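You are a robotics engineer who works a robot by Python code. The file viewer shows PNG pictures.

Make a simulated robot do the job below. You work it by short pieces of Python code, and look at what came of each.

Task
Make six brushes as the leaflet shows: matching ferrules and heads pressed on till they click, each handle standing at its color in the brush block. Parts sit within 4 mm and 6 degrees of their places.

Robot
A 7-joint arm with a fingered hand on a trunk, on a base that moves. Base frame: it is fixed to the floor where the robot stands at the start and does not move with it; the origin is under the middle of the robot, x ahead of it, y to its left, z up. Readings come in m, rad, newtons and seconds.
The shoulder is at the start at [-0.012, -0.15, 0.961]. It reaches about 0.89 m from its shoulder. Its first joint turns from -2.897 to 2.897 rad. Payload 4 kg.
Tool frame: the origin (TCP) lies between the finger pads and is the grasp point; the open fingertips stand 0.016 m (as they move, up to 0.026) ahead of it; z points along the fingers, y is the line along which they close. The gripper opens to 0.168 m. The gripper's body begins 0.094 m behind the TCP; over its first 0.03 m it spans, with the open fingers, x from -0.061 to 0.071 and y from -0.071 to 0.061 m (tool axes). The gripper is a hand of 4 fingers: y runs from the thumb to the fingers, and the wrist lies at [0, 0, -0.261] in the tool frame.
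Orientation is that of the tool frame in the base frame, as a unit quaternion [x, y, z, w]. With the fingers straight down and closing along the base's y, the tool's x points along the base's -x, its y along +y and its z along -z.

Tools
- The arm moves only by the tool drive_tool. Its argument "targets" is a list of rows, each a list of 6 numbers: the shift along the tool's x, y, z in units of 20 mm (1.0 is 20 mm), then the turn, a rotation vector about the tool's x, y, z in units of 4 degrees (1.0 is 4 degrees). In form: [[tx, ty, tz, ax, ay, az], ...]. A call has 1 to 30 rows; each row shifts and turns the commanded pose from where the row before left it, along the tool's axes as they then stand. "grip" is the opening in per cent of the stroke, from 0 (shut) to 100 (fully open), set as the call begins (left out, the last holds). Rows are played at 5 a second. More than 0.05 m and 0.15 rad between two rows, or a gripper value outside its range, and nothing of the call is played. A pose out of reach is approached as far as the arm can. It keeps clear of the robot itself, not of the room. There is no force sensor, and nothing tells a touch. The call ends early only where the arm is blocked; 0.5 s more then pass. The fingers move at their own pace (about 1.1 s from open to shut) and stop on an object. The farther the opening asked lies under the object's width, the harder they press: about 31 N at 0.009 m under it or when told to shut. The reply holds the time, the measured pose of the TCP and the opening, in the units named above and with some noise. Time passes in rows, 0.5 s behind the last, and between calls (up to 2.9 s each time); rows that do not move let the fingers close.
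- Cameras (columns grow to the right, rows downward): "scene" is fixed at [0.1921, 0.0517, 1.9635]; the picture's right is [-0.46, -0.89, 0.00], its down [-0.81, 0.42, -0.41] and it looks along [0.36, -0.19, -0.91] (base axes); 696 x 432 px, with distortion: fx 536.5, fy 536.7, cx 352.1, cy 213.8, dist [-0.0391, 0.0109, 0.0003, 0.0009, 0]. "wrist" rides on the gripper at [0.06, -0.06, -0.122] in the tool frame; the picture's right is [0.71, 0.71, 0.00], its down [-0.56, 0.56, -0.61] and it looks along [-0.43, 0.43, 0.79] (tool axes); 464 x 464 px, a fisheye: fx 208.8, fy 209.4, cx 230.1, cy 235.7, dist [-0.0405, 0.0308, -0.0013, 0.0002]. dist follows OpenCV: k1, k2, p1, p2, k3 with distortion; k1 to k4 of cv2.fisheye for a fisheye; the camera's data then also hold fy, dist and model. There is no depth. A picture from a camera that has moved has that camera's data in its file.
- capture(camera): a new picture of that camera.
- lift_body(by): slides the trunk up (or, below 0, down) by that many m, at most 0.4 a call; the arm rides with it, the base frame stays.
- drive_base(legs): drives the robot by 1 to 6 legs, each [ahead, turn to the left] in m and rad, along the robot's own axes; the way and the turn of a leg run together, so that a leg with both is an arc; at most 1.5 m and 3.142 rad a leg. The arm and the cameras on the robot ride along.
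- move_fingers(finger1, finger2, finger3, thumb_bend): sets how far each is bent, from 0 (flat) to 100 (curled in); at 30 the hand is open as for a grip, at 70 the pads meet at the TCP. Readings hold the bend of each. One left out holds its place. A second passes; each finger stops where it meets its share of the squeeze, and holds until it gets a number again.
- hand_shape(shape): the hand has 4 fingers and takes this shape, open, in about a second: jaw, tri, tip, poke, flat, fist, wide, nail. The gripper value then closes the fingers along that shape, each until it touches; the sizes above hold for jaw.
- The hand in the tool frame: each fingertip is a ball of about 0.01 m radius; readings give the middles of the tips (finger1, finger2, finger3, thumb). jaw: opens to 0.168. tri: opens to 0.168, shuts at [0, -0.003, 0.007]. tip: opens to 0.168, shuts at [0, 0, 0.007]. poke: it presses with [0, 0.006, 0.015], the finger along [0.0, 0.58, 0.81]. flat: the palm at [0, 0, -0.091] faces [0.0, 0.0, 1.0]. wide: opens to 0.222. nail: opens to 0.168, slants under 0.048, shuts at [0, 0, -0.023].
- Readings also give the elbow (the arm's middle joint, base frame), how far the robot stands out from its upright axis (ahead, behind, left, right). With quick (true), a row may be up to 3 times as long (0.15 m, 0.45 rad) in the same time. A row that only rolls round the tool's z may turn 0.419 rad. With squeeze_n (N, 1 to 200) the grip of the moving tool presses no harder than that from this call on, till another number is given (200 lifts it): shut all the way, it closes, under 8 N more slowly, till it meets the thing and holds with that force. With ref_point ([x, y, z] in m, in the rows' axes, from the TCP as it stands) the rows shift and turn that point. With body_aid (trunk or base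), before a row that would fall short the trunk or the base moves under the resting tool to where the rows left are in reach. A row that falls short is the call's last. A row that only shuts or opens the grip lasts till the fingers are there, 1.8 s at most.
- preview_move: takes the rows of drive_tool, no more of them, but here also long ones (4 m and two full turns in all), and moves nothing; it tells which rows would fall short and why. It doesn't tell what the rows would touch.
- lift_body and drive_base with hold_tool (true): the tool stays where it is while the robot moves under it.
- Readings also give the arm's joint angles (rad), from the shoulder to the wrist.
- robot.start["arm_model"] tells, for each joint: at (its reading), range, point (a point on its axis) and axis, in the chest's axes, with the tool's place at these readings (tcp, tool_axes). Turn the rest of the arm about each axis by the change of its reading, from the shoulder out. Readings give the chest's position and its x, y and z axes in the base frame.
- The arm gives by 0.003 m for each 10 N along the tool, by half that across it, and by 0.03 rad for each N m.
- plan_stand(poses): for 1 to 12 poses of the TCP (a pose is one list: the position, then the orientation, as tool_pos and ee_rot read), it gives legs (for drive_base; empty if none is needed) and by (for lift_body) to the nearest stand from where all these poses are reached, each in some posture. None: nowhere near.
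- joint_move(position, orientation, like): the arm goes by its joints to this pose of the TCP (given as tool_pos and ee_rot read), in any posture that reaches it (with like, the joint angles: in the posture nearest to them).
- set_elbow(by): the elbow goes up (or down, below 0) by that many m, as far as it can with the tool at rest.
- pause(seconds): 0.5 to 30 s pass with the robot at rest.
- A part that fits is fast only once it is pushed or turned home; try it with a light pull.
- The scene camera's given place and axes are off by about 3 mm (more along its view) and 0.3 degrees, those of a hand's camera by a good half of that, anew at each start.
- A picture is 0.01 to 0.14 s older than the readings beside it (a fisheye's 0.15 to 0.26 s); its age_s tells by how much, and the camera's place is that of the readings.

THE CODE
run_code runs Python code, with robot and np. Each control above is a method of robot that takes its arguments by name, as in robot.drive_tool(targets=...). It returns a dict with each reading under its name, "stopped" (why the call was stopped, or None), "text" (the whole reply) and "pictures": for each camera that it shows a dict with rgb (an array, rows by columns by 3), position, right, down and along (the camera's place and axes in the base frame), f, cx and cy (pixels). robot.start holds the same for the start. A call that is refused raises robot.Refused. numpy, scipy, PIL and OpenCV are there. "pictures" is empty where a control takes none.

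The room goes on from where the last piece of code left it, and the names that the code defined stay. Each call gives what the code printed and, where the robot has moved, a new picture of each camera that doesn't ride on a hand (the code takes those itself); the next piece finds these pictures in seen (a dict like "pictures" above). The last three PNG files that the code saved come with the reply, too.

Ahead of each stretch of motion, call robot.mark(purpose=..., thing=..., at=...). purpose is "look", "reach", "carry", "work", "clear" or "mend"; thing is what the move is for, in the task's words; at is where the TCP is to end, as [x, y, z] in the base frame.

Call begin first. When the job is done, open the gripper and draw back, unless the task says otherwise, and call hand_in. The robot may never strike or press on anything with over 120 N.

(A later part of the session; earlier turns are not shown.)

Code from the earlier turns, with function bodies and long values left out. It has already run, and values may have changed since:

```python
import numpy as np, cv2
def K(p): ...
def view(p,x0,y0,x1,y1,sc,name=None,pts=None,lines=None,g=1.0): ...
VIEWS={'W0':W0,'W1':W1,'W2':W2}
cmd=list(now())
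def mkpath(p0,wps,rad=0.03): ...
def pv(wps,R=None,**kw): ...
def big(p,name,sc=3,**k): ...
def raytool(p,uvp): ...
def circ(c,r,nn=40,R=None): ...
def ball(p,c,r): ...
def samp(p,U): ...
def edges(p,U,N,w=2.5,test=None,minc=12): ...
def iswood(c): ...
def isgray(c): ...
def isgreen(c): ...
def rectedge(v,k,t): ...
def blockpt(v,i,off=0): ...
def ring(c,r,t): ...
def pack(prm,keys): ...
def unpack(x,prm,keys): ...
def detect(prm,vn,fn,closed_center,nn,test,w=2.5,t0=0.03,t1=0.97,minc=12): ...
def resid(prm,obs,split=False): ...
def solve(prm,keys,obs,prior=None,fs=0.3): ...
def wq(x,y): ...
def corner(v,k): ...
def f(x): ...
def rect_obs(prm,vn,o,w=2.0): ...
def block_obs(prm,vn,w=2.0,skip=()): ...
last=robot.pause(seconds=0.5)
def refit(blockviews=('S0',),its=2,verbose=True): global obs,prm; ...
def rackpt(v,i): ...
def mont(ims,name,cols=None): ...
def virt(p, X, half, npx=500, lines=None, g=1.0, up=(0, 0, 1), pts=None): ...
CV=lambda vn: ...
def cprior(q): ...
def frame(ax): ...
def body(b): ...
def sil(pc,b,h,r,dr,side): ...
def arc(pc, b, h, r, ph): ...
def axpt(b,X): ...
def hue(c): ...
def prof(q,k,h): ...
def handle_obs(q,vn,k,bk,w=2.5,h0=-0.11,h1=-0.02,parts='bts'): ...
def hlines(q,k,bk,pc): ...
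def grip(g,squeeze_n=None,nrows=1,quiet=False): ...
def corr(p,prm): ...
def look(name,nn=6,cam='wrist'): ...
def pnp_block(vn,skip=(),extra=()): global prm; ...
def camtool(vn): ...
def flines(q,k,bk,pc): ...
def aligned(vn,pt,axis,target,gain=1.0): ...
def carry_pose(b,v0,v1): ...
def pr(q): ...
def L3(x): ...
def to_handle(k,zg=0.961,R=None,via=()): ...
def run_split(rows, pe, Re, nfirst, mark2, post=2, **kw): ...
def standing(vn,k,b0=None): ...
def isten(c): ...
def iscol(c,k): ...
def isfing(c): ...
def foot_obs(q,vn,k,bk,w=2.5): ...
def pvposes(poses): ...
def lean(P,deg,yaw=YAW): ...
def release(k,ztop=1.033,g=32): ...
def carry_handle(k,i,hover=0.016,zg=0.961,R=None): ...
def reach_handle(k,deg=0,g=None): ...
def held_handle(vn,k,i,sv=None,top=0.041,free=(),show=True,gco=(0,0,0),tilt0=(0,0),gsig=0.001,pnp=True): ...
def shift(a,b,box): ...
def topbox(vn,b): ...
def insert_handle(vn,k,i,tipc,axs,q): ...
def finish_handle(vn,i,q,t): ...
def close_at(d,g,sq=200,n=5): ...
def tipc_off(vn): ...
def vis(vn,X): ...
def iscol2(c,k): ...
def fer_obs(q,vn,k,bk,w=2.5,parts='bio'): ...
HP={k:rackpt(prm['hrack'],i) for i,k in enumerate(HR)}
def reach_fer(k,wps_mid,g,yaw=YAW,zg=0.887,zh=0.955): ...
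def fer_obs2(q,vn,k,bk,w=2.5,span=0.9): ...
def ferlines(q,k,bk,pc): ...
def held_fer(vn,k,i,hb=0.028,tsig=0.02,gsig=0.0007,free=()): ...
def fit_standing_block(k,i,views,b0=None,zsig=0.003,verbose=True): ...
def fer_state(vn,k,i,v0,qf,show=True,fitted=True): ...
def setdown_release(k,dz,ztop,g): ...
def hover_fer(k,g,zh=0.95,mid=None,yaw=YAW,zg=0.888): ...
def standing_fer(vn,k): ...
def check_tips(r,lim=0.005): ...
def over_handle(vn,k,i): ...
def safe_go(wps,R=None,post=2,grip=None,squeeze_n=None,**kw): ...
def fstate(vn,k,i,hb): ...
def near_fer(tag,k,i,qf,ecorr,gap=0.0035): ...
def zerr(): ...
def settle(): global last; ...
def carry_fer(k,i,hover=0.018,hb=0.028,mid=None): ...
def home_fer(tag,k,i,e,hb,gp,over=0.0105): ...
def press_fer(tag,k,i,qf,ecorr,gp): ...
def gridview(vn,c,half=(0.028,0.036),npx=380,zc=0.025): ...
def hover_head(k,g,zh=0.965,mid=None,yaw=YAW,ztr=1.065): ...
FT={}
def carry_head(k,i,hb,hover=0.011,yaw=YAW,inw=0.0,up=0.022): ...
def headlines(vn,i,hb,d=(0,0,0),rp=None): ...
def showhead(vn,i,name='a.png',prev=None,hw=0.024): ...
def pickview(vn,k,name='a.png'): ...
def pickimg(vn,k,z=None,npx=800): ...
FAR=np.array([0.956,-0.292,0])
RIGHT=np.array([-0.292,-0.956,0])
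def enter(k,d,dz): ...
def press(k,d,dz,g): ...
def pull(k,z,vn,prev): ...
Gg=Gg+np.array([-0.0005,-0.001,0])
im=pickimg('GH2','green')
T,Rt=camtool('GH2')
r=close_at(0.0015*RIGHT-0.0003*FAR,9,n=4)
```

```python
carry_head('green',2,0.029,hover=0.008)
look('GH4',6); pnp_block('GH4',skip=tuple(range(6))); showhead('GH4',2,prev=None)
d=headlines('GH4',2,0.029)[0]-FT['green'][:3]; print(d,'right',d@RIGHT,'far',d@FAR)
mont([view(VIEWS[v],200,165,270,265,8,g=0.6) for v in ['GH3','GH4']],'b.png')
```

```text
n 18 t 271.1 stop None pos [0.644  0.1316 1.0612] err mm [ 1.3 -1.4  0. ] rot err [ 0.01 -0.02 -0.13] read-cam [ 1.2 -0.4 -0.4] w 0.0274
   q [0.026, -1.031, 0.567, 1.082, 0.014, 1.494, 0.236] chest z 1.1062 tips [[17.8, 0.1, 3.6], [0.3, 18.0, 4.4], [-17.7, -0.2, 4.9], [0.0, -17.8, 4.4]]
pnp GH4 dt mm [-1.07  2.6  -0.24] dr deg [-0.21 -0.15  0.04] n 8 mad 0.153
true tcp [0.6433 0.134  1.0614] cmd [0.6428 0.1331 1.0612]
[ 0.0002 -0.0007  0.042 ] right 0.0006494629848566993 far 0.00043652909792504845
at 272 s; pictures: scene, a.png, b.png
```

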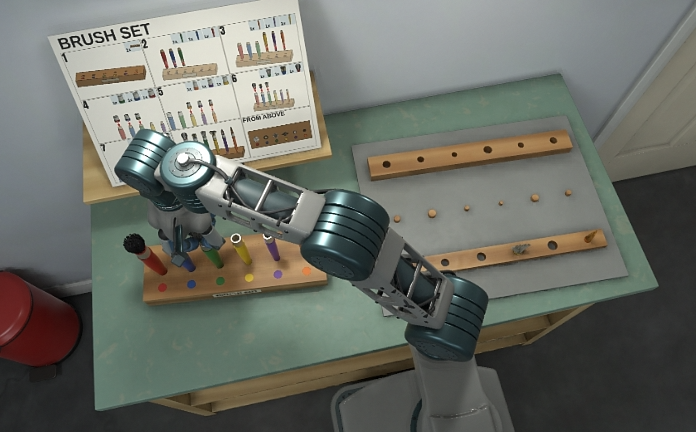

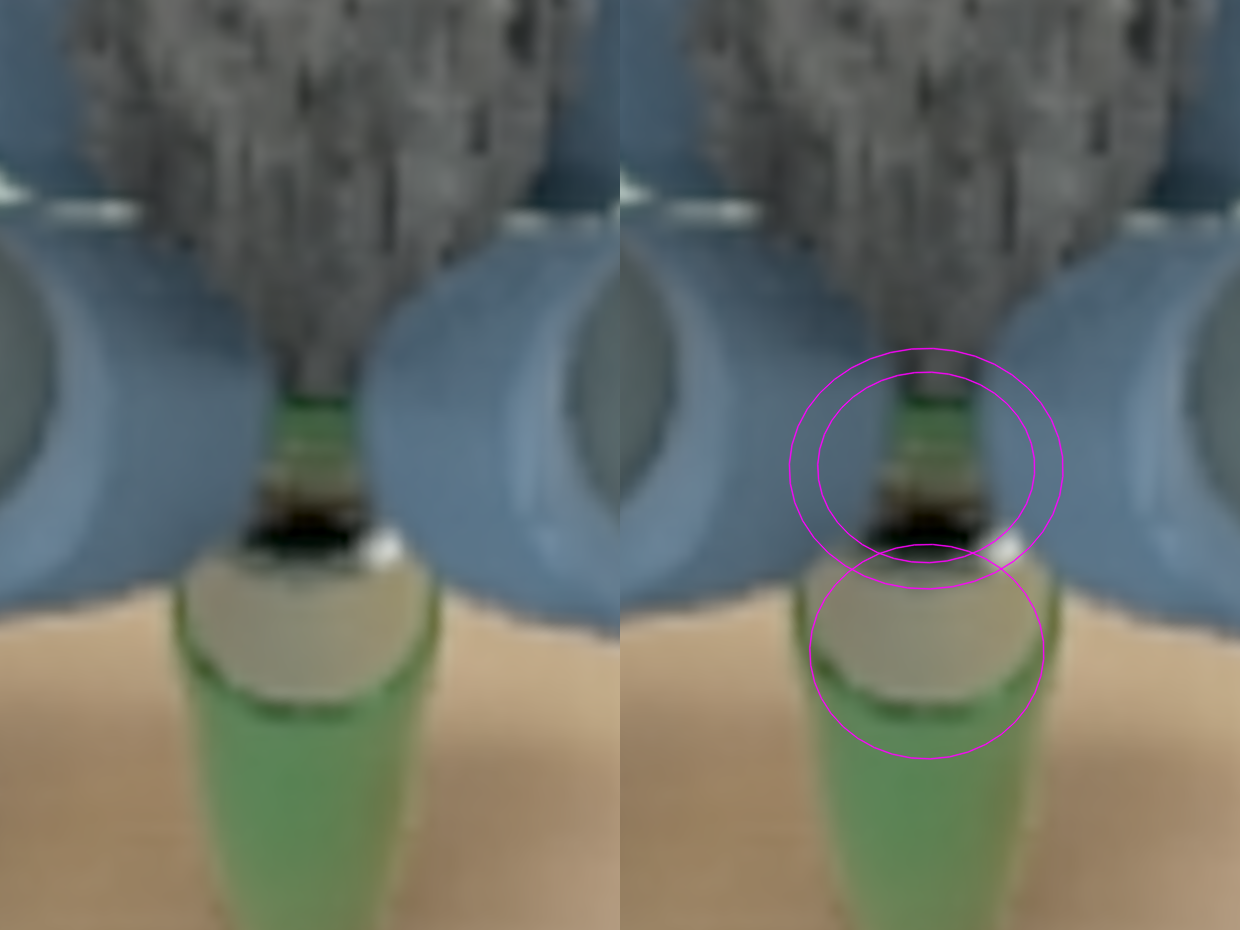

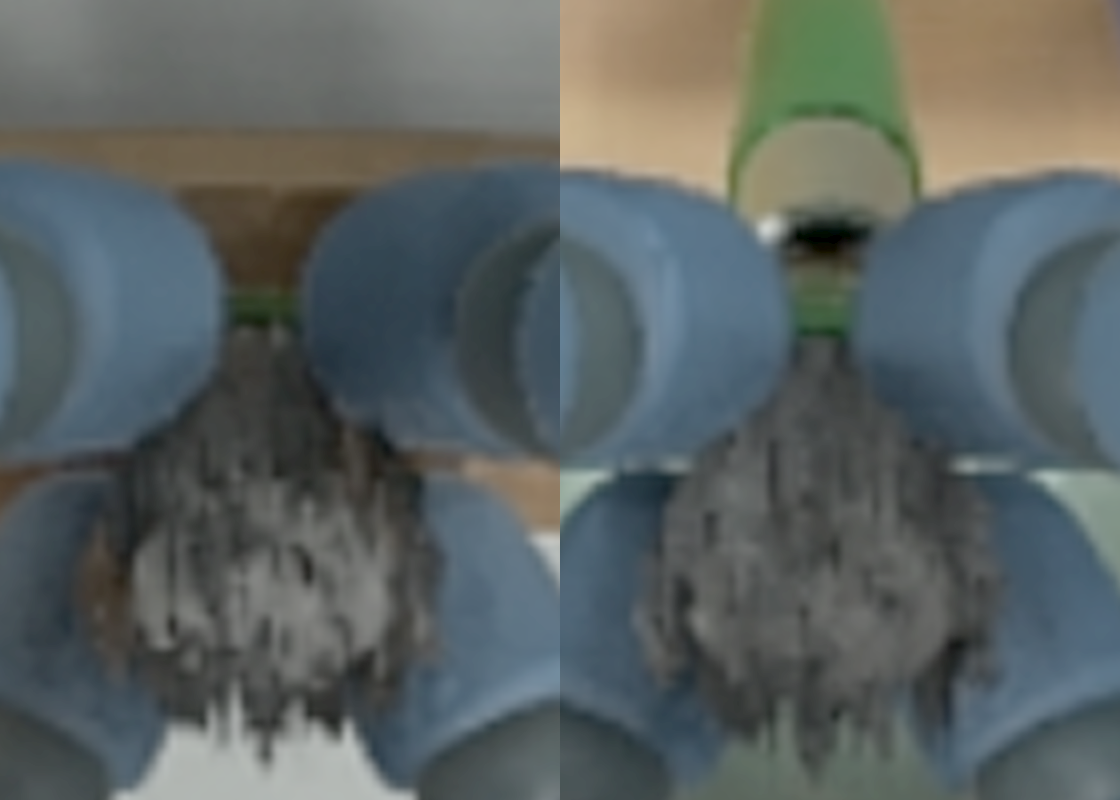

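```python
enter('green',-0.0005*RIGHT+0.0003*FAR,0.0125)
look('GH5',6); pnp_block('GH5',skip=tuple(range(6))); showhead('GH5',2,prev='GH4')
```

```text
n 3 t 272.6 stop None pos [0.6454 0.1336 1.0507] err mm [2.2 0.1 2. ] rot err [ 0.01 -0.09  0.07] read-cam [-0.8 -0.1 -0. ] w 0.0274
   q [0.037, -1.042, 0.578, 1.103, 0.009, 1.461, 0.243] chest z 1.1062 tips [[17.8, 0.1, 3.6], [0.3, 18.0, 4.4], [-17.7, -0.2, 4.9], [0.0, -17.8, 4.4]]
zerr 0.0020132878358176676
pnp GH5 dt mm [-1.36  1.78 -1.05] dr deg [-0.11 -0.12 -0.13] n 8 mad 0.115
true tcp [0.6441 0.1348 1.0498] cmd [0.6432 0.1335 1.0487]
at 273 s; pictures: scene, a.png
```

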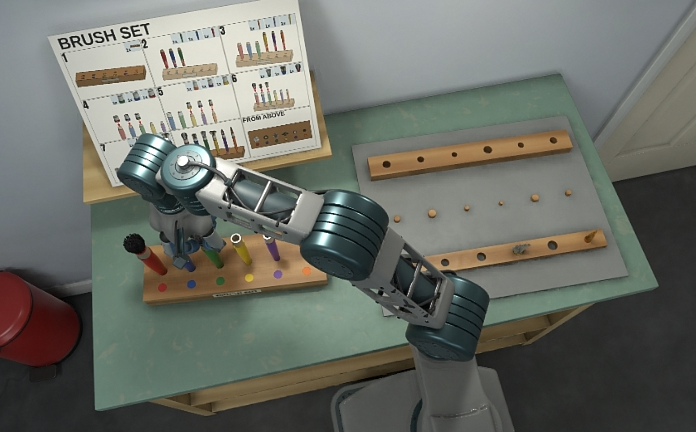

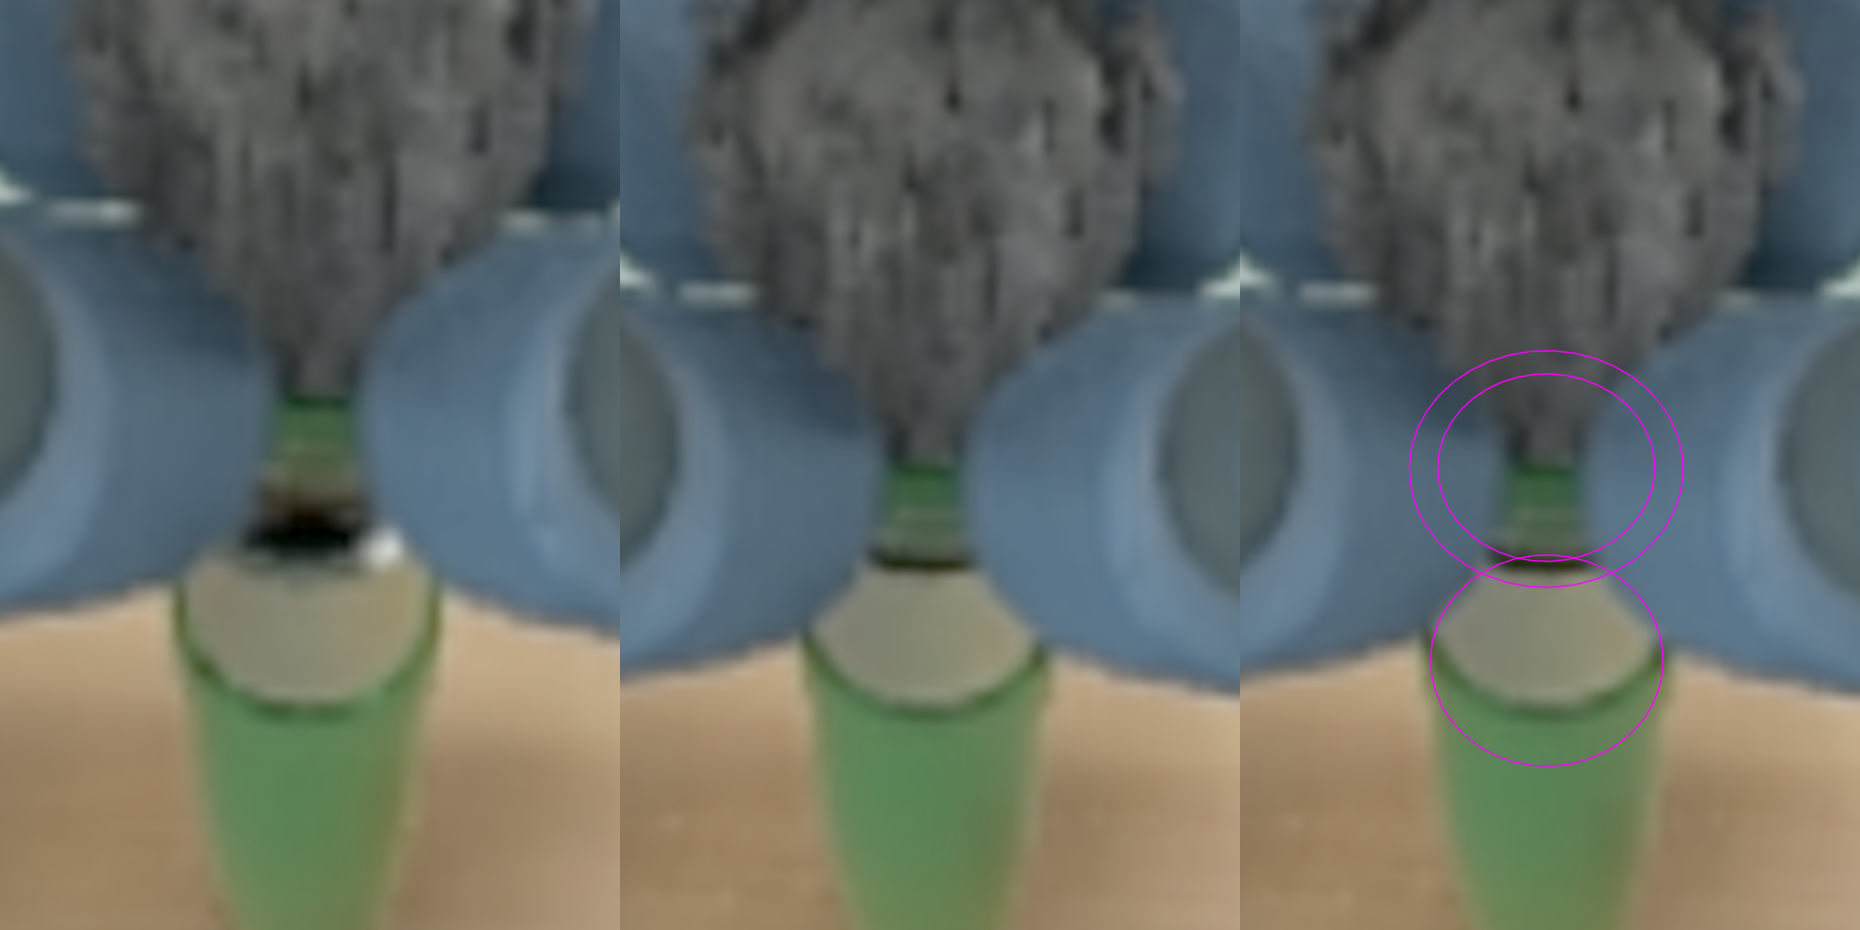

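```python
press('green',np.zeros(3),0.017,6)
look('GH6',6); pnp_block('GH6',skip=tuple(range(6))); showhead('GH6',2,prev='GH5')
```

```text
n 5 t 274.3 stop None pos [0.6435 0.1341 1.0401] err mm [0.3 0.7 8.4] rot err [ 0.22 -0.32 -0.08] read-cam [ 1.4 -1.5 -0.7] w 0.0285
   q [0.051, -1.065, 0.583, 1.134, 0.012, 1.417, 0.246] chest z 1.1069 tips [[17.5, -0.2, 4.3], [-0.5, 17.3, 3.5], [-17.7, 0.7, 3.8], [-0.6, -18.7, 3.1]]
zerr 0.00802827904953185
pnp GH6 dt mm [-1.42  1.76 -0.98] dr deg [-0.1  -0.21  0.02] n 8 mad 0.139
true tcp [0.6425 0.1357 1.0394] cmd [0.6432 0.1335 1.0317]
at 274 s; pictures: scene, a.png
```

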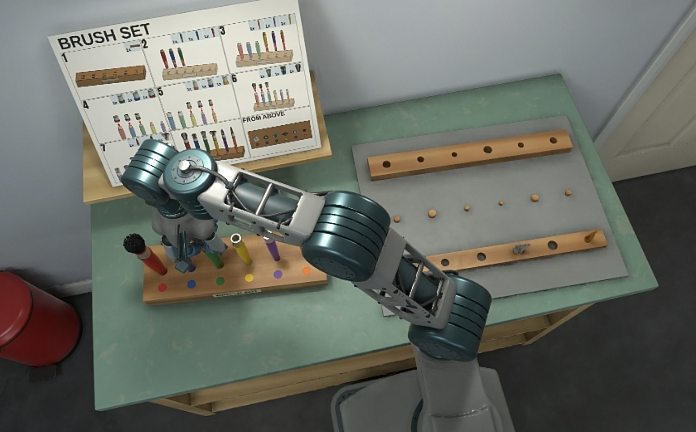

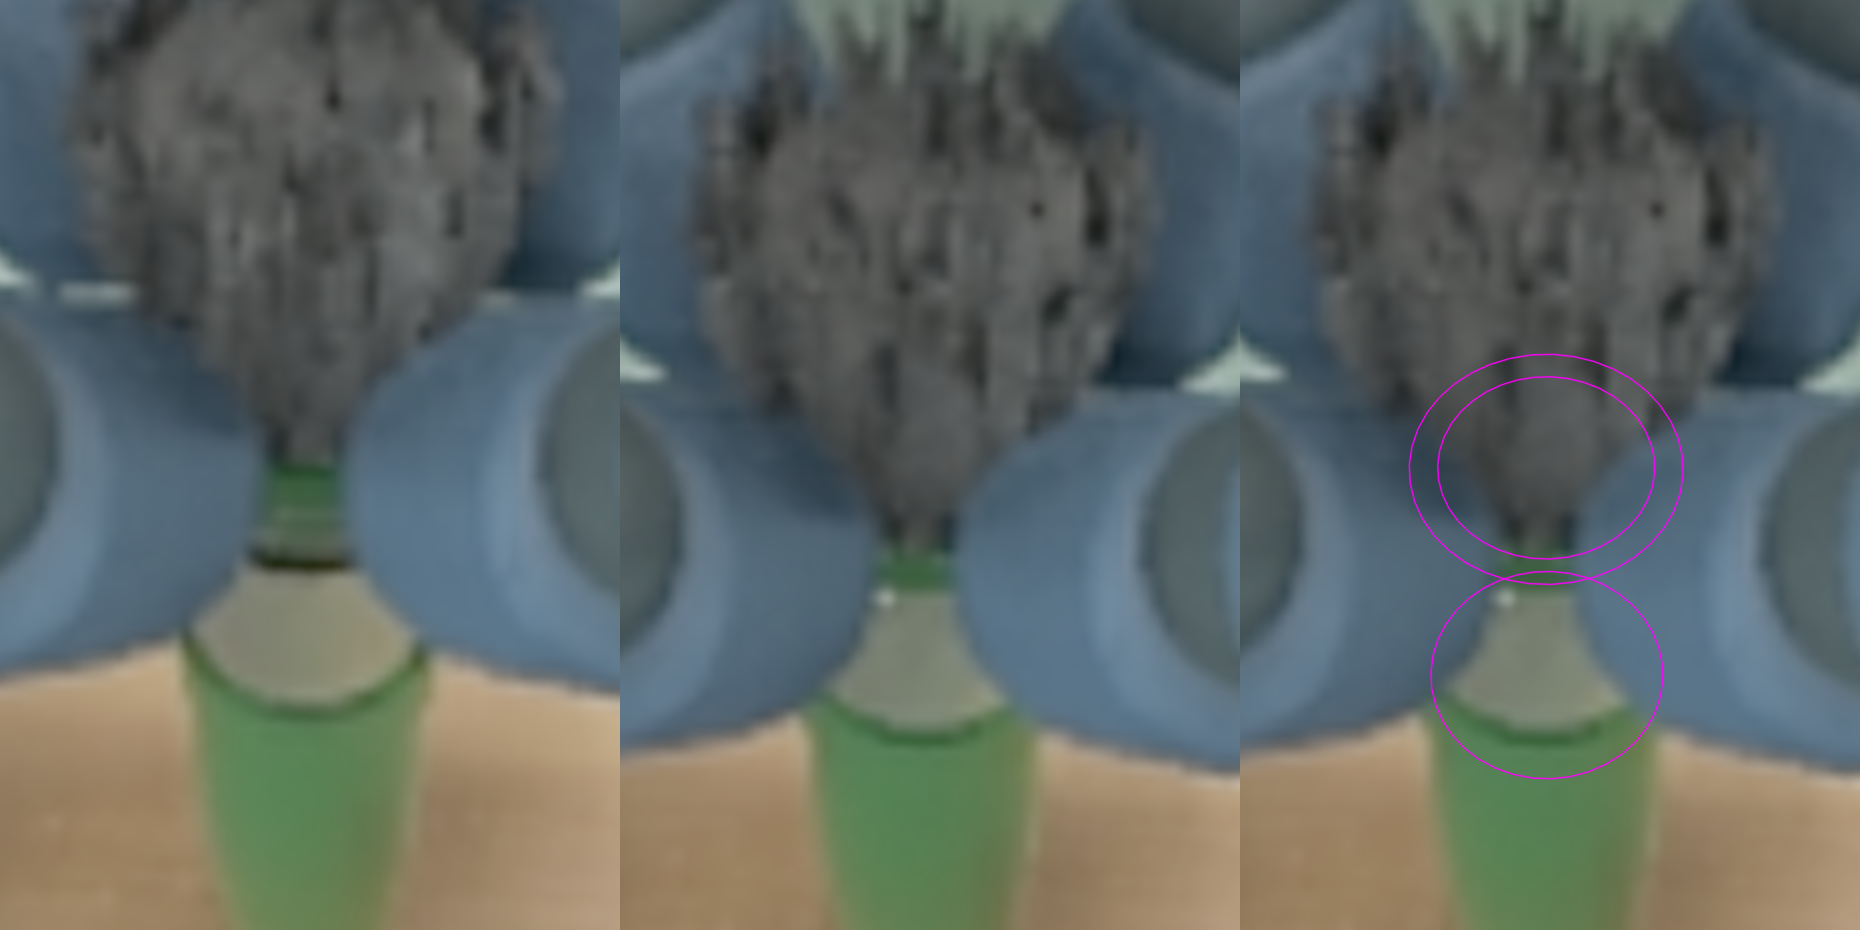

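```python
pull('green',1.048,'GH7','GH6')
```

```text
n 3 t 275.4 stop None pos [0.6439 0.1332 1.0475] err mm [ 0.7 -0.2 -0.5] rot err [-0.03 -0.02 -0.14] read-cam [-0.2 -0.7  0.5] w 0.0289
   q [0.037, -1.044, 0.574, 1.119, 0.01, 1.449, 0.244] chest z 1.1066 tips [[17.4, -0.5, 3.7], [-0.5, 17.3, 3.5], [-17.7, 0.7, 3.8], [-0.6, -18.7, 3.1]]
zerr -0.0002324697563900191
pnp GH7 dt mm [-1.83  1.96 -0.29] dr deg [-0.14 -0.33  0.08] n 8 mad 0.101
true tcp [0.6428 0.1352 1.0478] cmd [0.6432 0.1335 1.048 ]
at 276 s; pictures: scene, a.png, b.png
```

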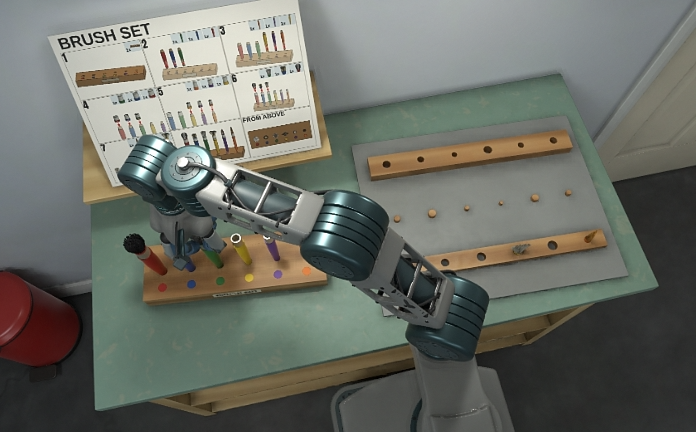

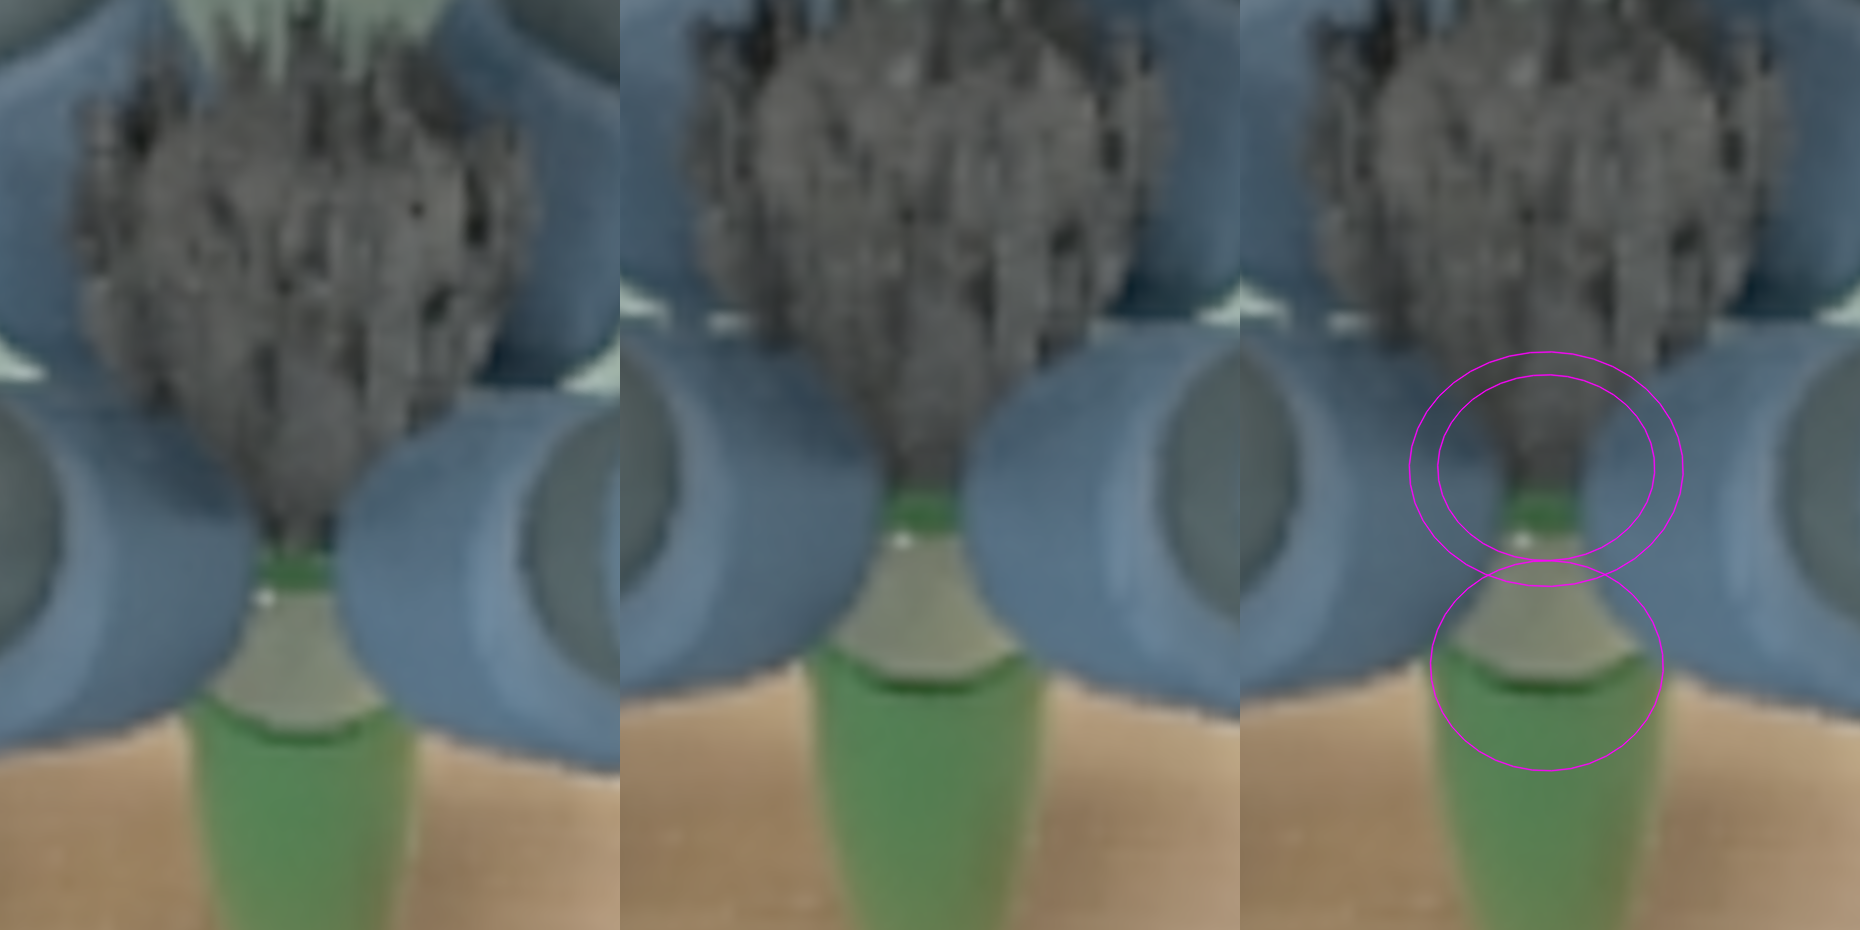

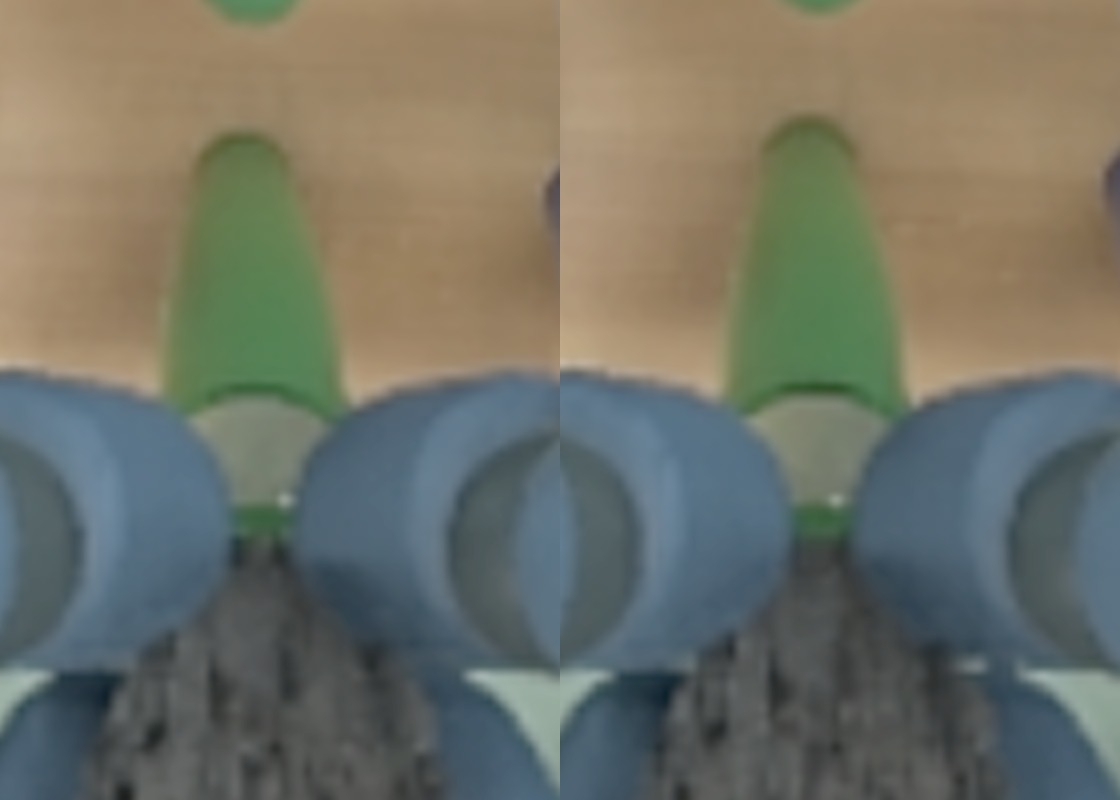

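```python
look('SG7',12,'scene')
a=view(VIEWS['SG7'],235,95,330,160,9,g=0.8)
b=view(VIEWS['RH3'],35,280,110,345,9,g=0.8)[::-1,::-1]
mont([a,b],'a.png')
ims=[]
for vn in ['GH2','BH2','RH1','SG7']:
    ims.append(virt(CV(vn),HP['yellow']+[0,0,0.018],(0.035,0.035),450,None,0.7))
mont(ims,'b.png')
print([k for k in VIEWS])
```

```text
['W0', 'W1', 'W2', 'W3', 'W4', 'S0', 'S2', 'W4b', 'W4c', 'W4d', 'W5', 'W6', 'W7', 'W8', 'S8', 'W9', 'S9', 'W10', 'W11', 'W12', 'B1', 'B2', 'B3', 'SB3', 'B3i', 'B3s', 'G1', 'G2', 'G3', 'SG3', 'G3i', 'G3s', 'Y1', 'Y2', 'Y3', 'SY3', 'Y3i', 'Y3s', 'P1', 'P2', 'P3', 'SP3', 'P3i', 'P3s', 'O1', 'O2', 'O3', 'SO3', 'O4', 'O5', 'O3s', 'RF1', 'SH', 'RF2', 'RF3', 'RF4', 'RF5', 'RF6', 'RF7', 'RF8', 'BF0', 'BF1', 'BF3', 'BF5', 'BF7', 'BF8', 'GF1', 'GF3', 'GF2b', 'GF5', 'GF7', 'GF8', 'YF1', 'YF3', 'YF5', 'YF7', 'YF8', 'YF9', 'PF0', 'PF1', 'PF3', 'PF5', 'PF7', 'PF8', 'OF0', 'OF1', 'OF3', 'OF5', 'OF7', 'OF8', 'RH1', 'SF', 'RH2', 'RH3', 'SH1', 'RH4', 'RH5', 'RH6', 'BH0', 'BH1', 'BH2', 'BH3', 'BH4', 'BH5', 'BH6', 'BH7', 'GH2', 'GH3', 'GH4', 'GH5', 'GH6', 'GH7', 'SG7']
at 276 s; pictures: a.png, b.png
```

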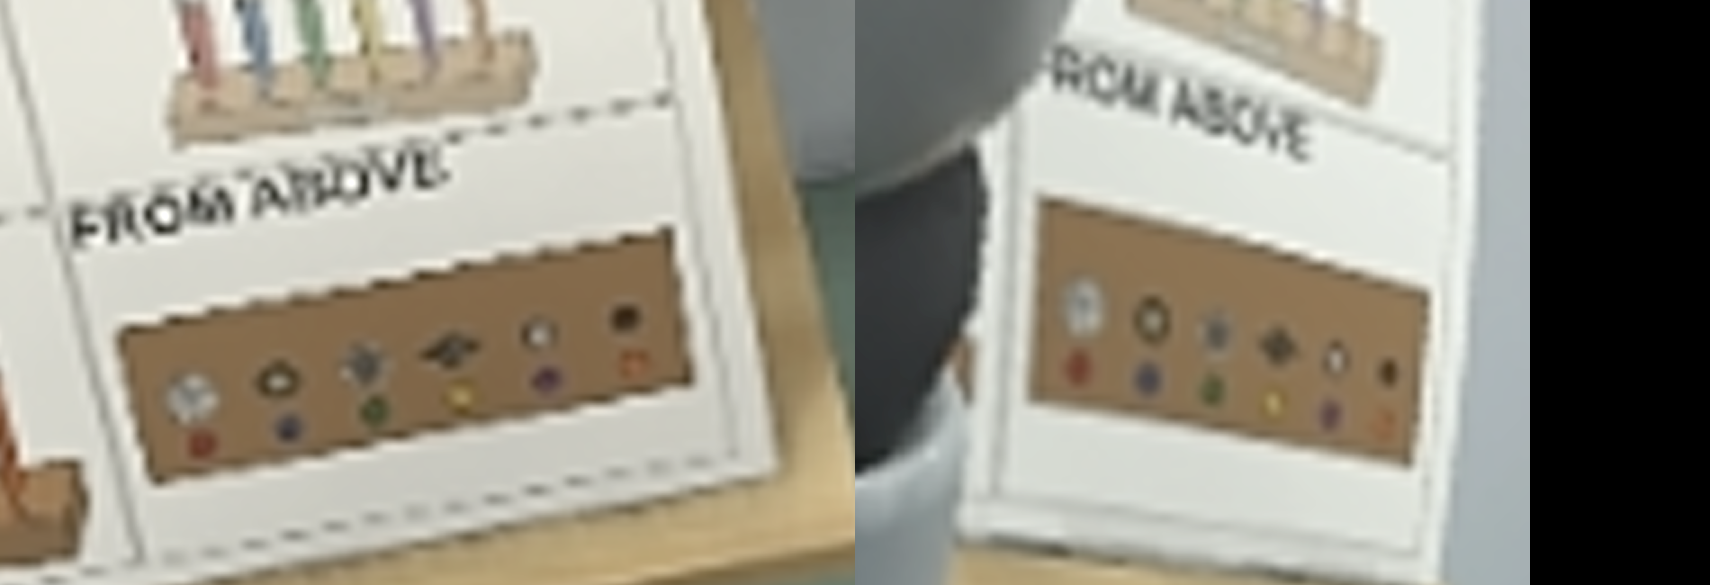

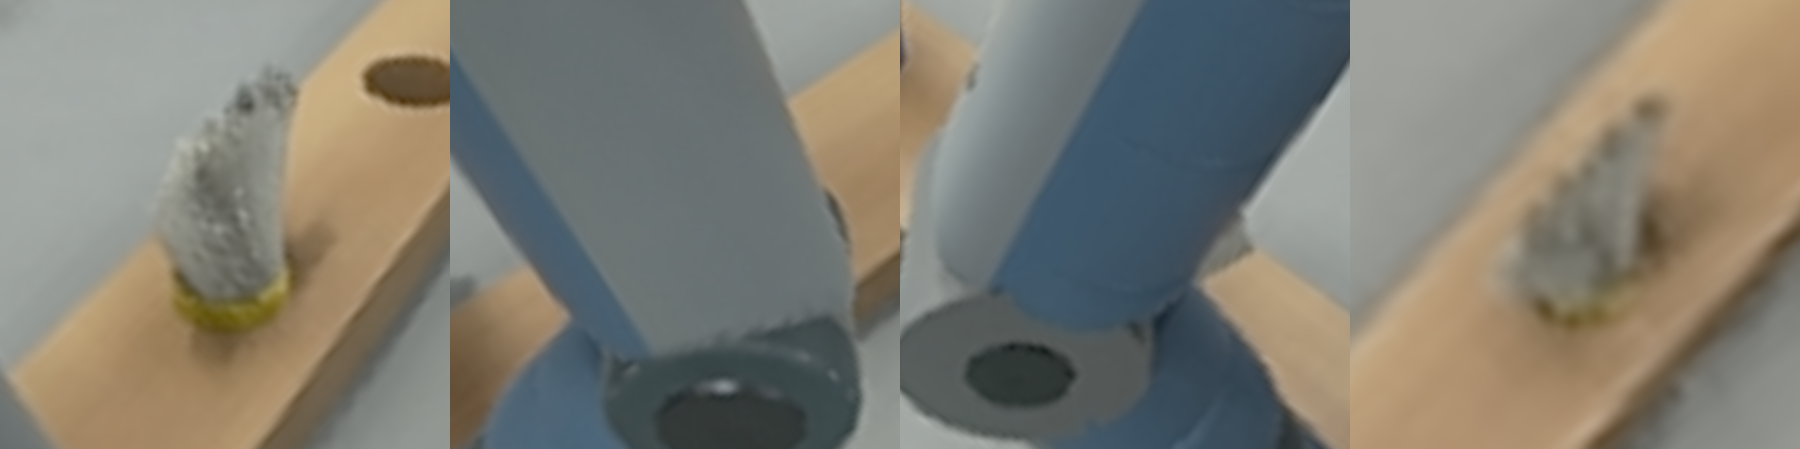

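```python
setdown_release('green head',0.008,1.082,29)
Gy=hover_head('yellow',29,ztr=1.075,zh=0.945,yaw=-62.8); settle()
look('YH1',8); p=CV('YH1'); big(p,'b.png',2)
a=virt(p,HP['yellow']+[0,0,0.018],(0.035,0.035),900,None,0.8)
mont([a],'a.png')
```

```text
n 18 t 282.1 stop None pos [ 0.3909 -0.4493  0.9438] err mm [ 2.5 -1.6 -1.2] rot err [0.07 0.01 0.03] read-cam [-0.4 -0.2  0. ] w 0.0497
   q [1.337, -1.049, 0.075, 2.208, -0.003, 0.859, -1.03] chest z 1.1055 tips [[34.6, 0.0, 6.1], [-0.2, 34.0, 7.6], [-32.6, 0.3, 6.7], [0.0, -34.2, 7.7]]
at 283 s; pictures: scene, b.png, a.png
```

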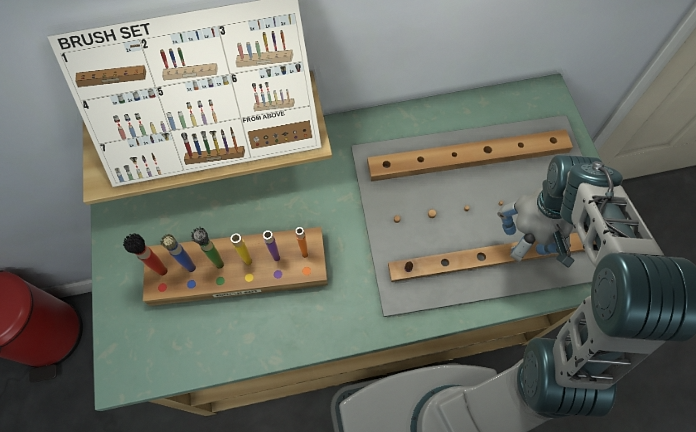

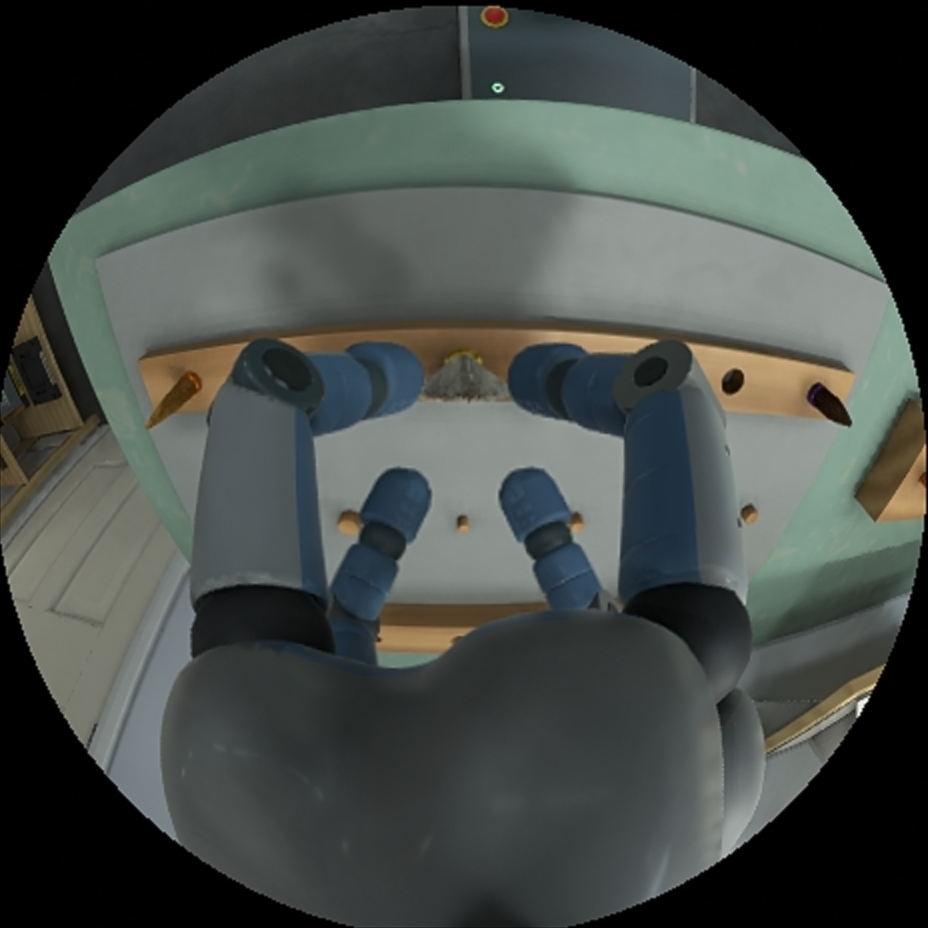

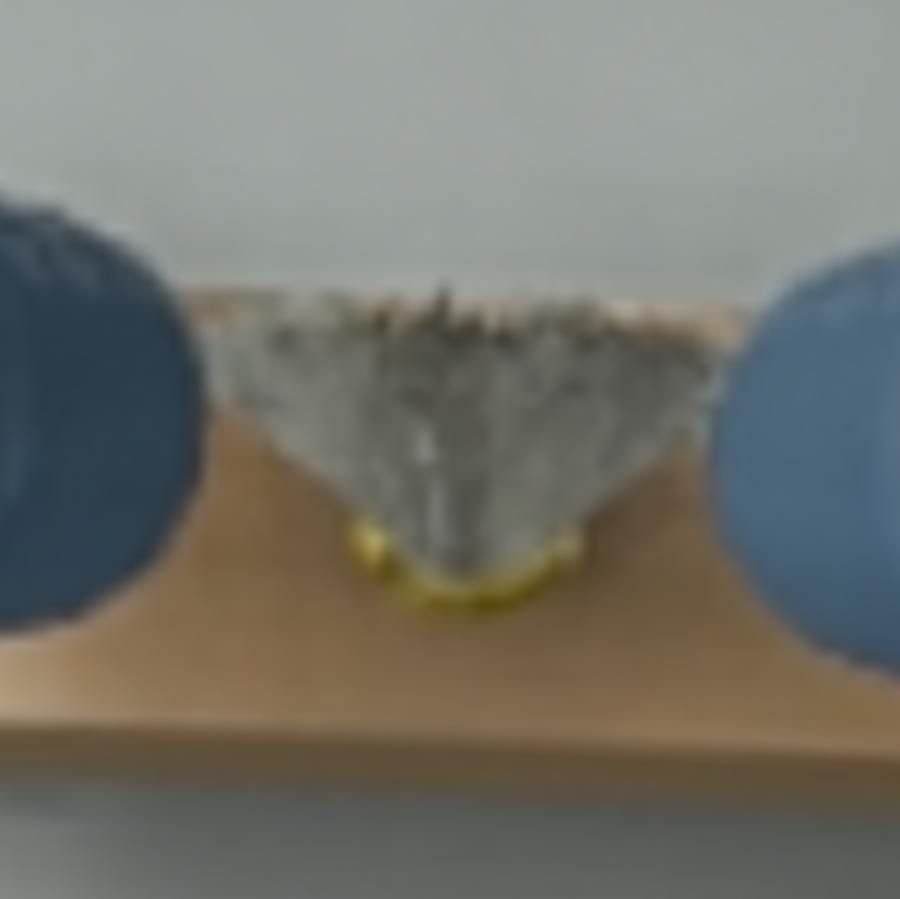

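```python
assert abs(last['joint angles'][4])<0.1
Gy=Gy+np.array([-0.0005,-0.0003,0])
safe_go([Gy],v=0.08,v0=0.04,v1=0.015,acc=0.25,post=0); settle()
look('YH2',8); im=pickimg('YH2','yellow')
T,Rt=camtool('YH2'); print(T,cmd[0],last['tool_pos'])
mont([im,pickimg('GH2','green')],'a.png')
```

```text
n 5 t 284.0 stop None pos [ 0.3892 -0.45    0.8893] err mm [ 1.3 -1.9  0. ] rot err [0.2  0.03 0.11] read-cam [ 1.2 -0.4  0. ] w 0.0498
   q [1.328, -1.035, 0.215, 2.271, -0.003, 0.658, -1.035] chest z 1.1055 tips [[33.1, -0.3, 5.6], [-0.2, 34.0, 7.6], [-32.6, 0.3, 6.7], [0.0, -34.2, 7.7]]
[ 0.3893 -0.4502  0.8895] [ 0.3879 -0.4481  0.8892] [0.3905, -0.4506, 0.8895]
at 285 s; pictures: scene, a.png
```

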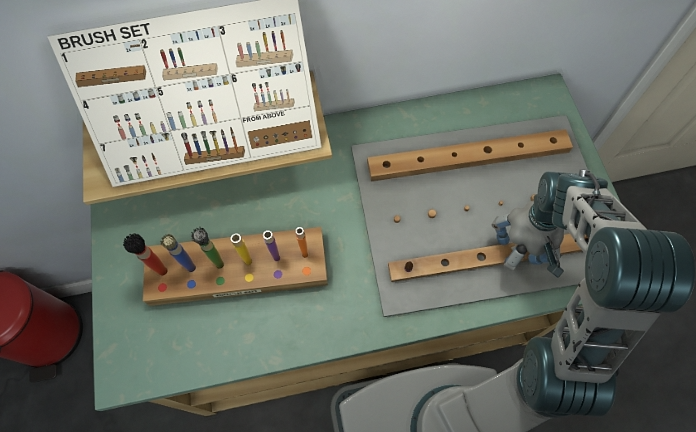

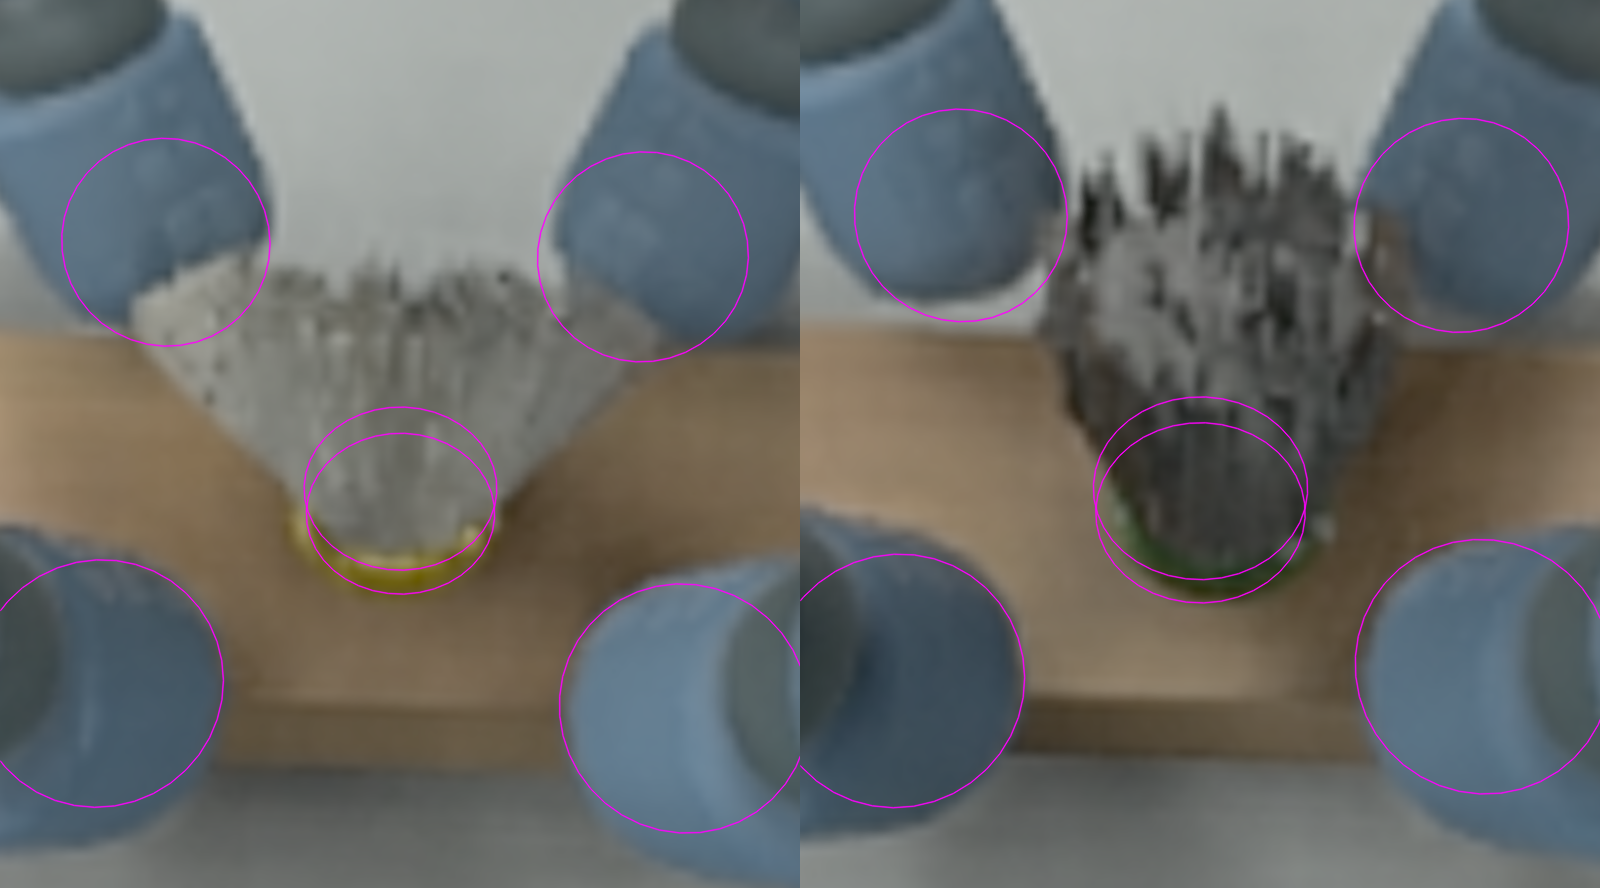

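```python
r=close_at(-0.0007*RIGHT-0.0007*FAR,6,n=4); check_tips(r)
look('YH3',6); mont([pickimg('YH2','yellow'),pickimg('YH3','yellow')],'a.png')
```

```text
n 4 t 285.8 stop None pos [ 0.3865 -0.4492  0.8911] err mm [-0.9 -2.   1.9] rot err [ 0.16 -0.28 -0.64] read-cam [ 1.8 -0.3 -0.7] w 0.0364
   q [1.333, -1.037, 0.206, 2.278, -0.007, 0.653, -1.025] chest z 1.1055 tips [[14.9, -0.3, 2.0], [-0.1, 32.0, 7.4], [-16.8, -0.1, 1.8], [0.1, -31.6, 8.2]]
bend [69.0, 59.0, 68.0, 60.0]
Traceback (most recent call last):
  File "code122", line 1, in <module>
    r=close_at(-0.0007*RIGHT-0.0007*FAR,6,n=4); check_tips(r)
                                                ~~~~~~~~~~^^^
  File "code70", line 3, in check_tips
    t=np.array(r['fingertips']); rr_=np.hypot(t[:,0],t[:,1]); assert np.ptp(rr_)<lim,rr_
                                                                     ^^^^^^^^^^^^^^^
AssertionError: [0.0149 0.032  0.0168 0.0316]
at 286 s; pictures: scene
```

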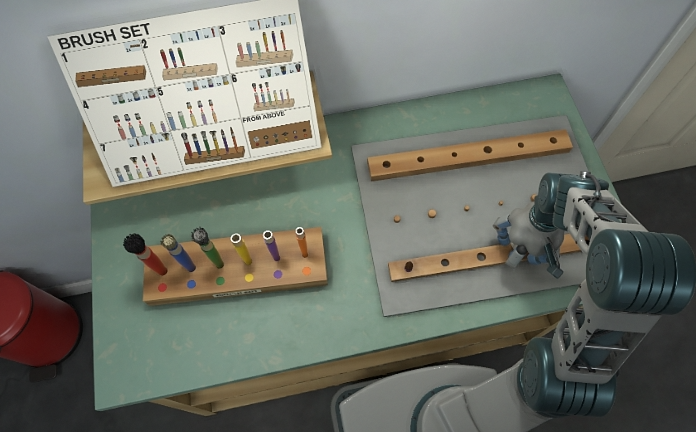

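```python
look('YH3',6); mont([pickimg('YH2','yellow'),pickimg('YH3','yellow')],'a.png'); big(CV('YH3'),'b.png',3); print(last['text'])
```

```text
clock: 285.8
tool_pos: [0.3883, -0.4495, 0.8904]
ee_rot: [0.527, 0.85, 0.002, 0.002]
width: 0.0364
shape: jaw
bend: [69.0, 59.0, 68.0, 60.0]
fingertips: [[0.0149, -0.0003, 0.002], [-0.0001, 0.032, 0.0074], [-0.0168, -0.0001, 0.0018], [0.0001, -0.0316, 0.0082]]
joint angles: [1.333, -1.037, 0.206, 2.278, -0.007, 0.653, -1.025]
elbow: [0.2159, -0.3411, 1.3549]
joints allow a turn about the tool's z of: [4.363, -1.92]
trunk travel left (down, up): [-0.59, 0.0]
robot x, y, heading: [0.088, -0.1109, -0.263]
stands out: [0.445, 0.262, 0.267, 0.307]
chest position: [0.0867, -0.113, 1.1055]
chest axes: [[0.9643, -0.2649, 0.0002], [0.2649, 0.9643, -0.0001], [-0.0002, 0.0001, 1.0]]
at 286 s; pictures: a.png, b.png
```

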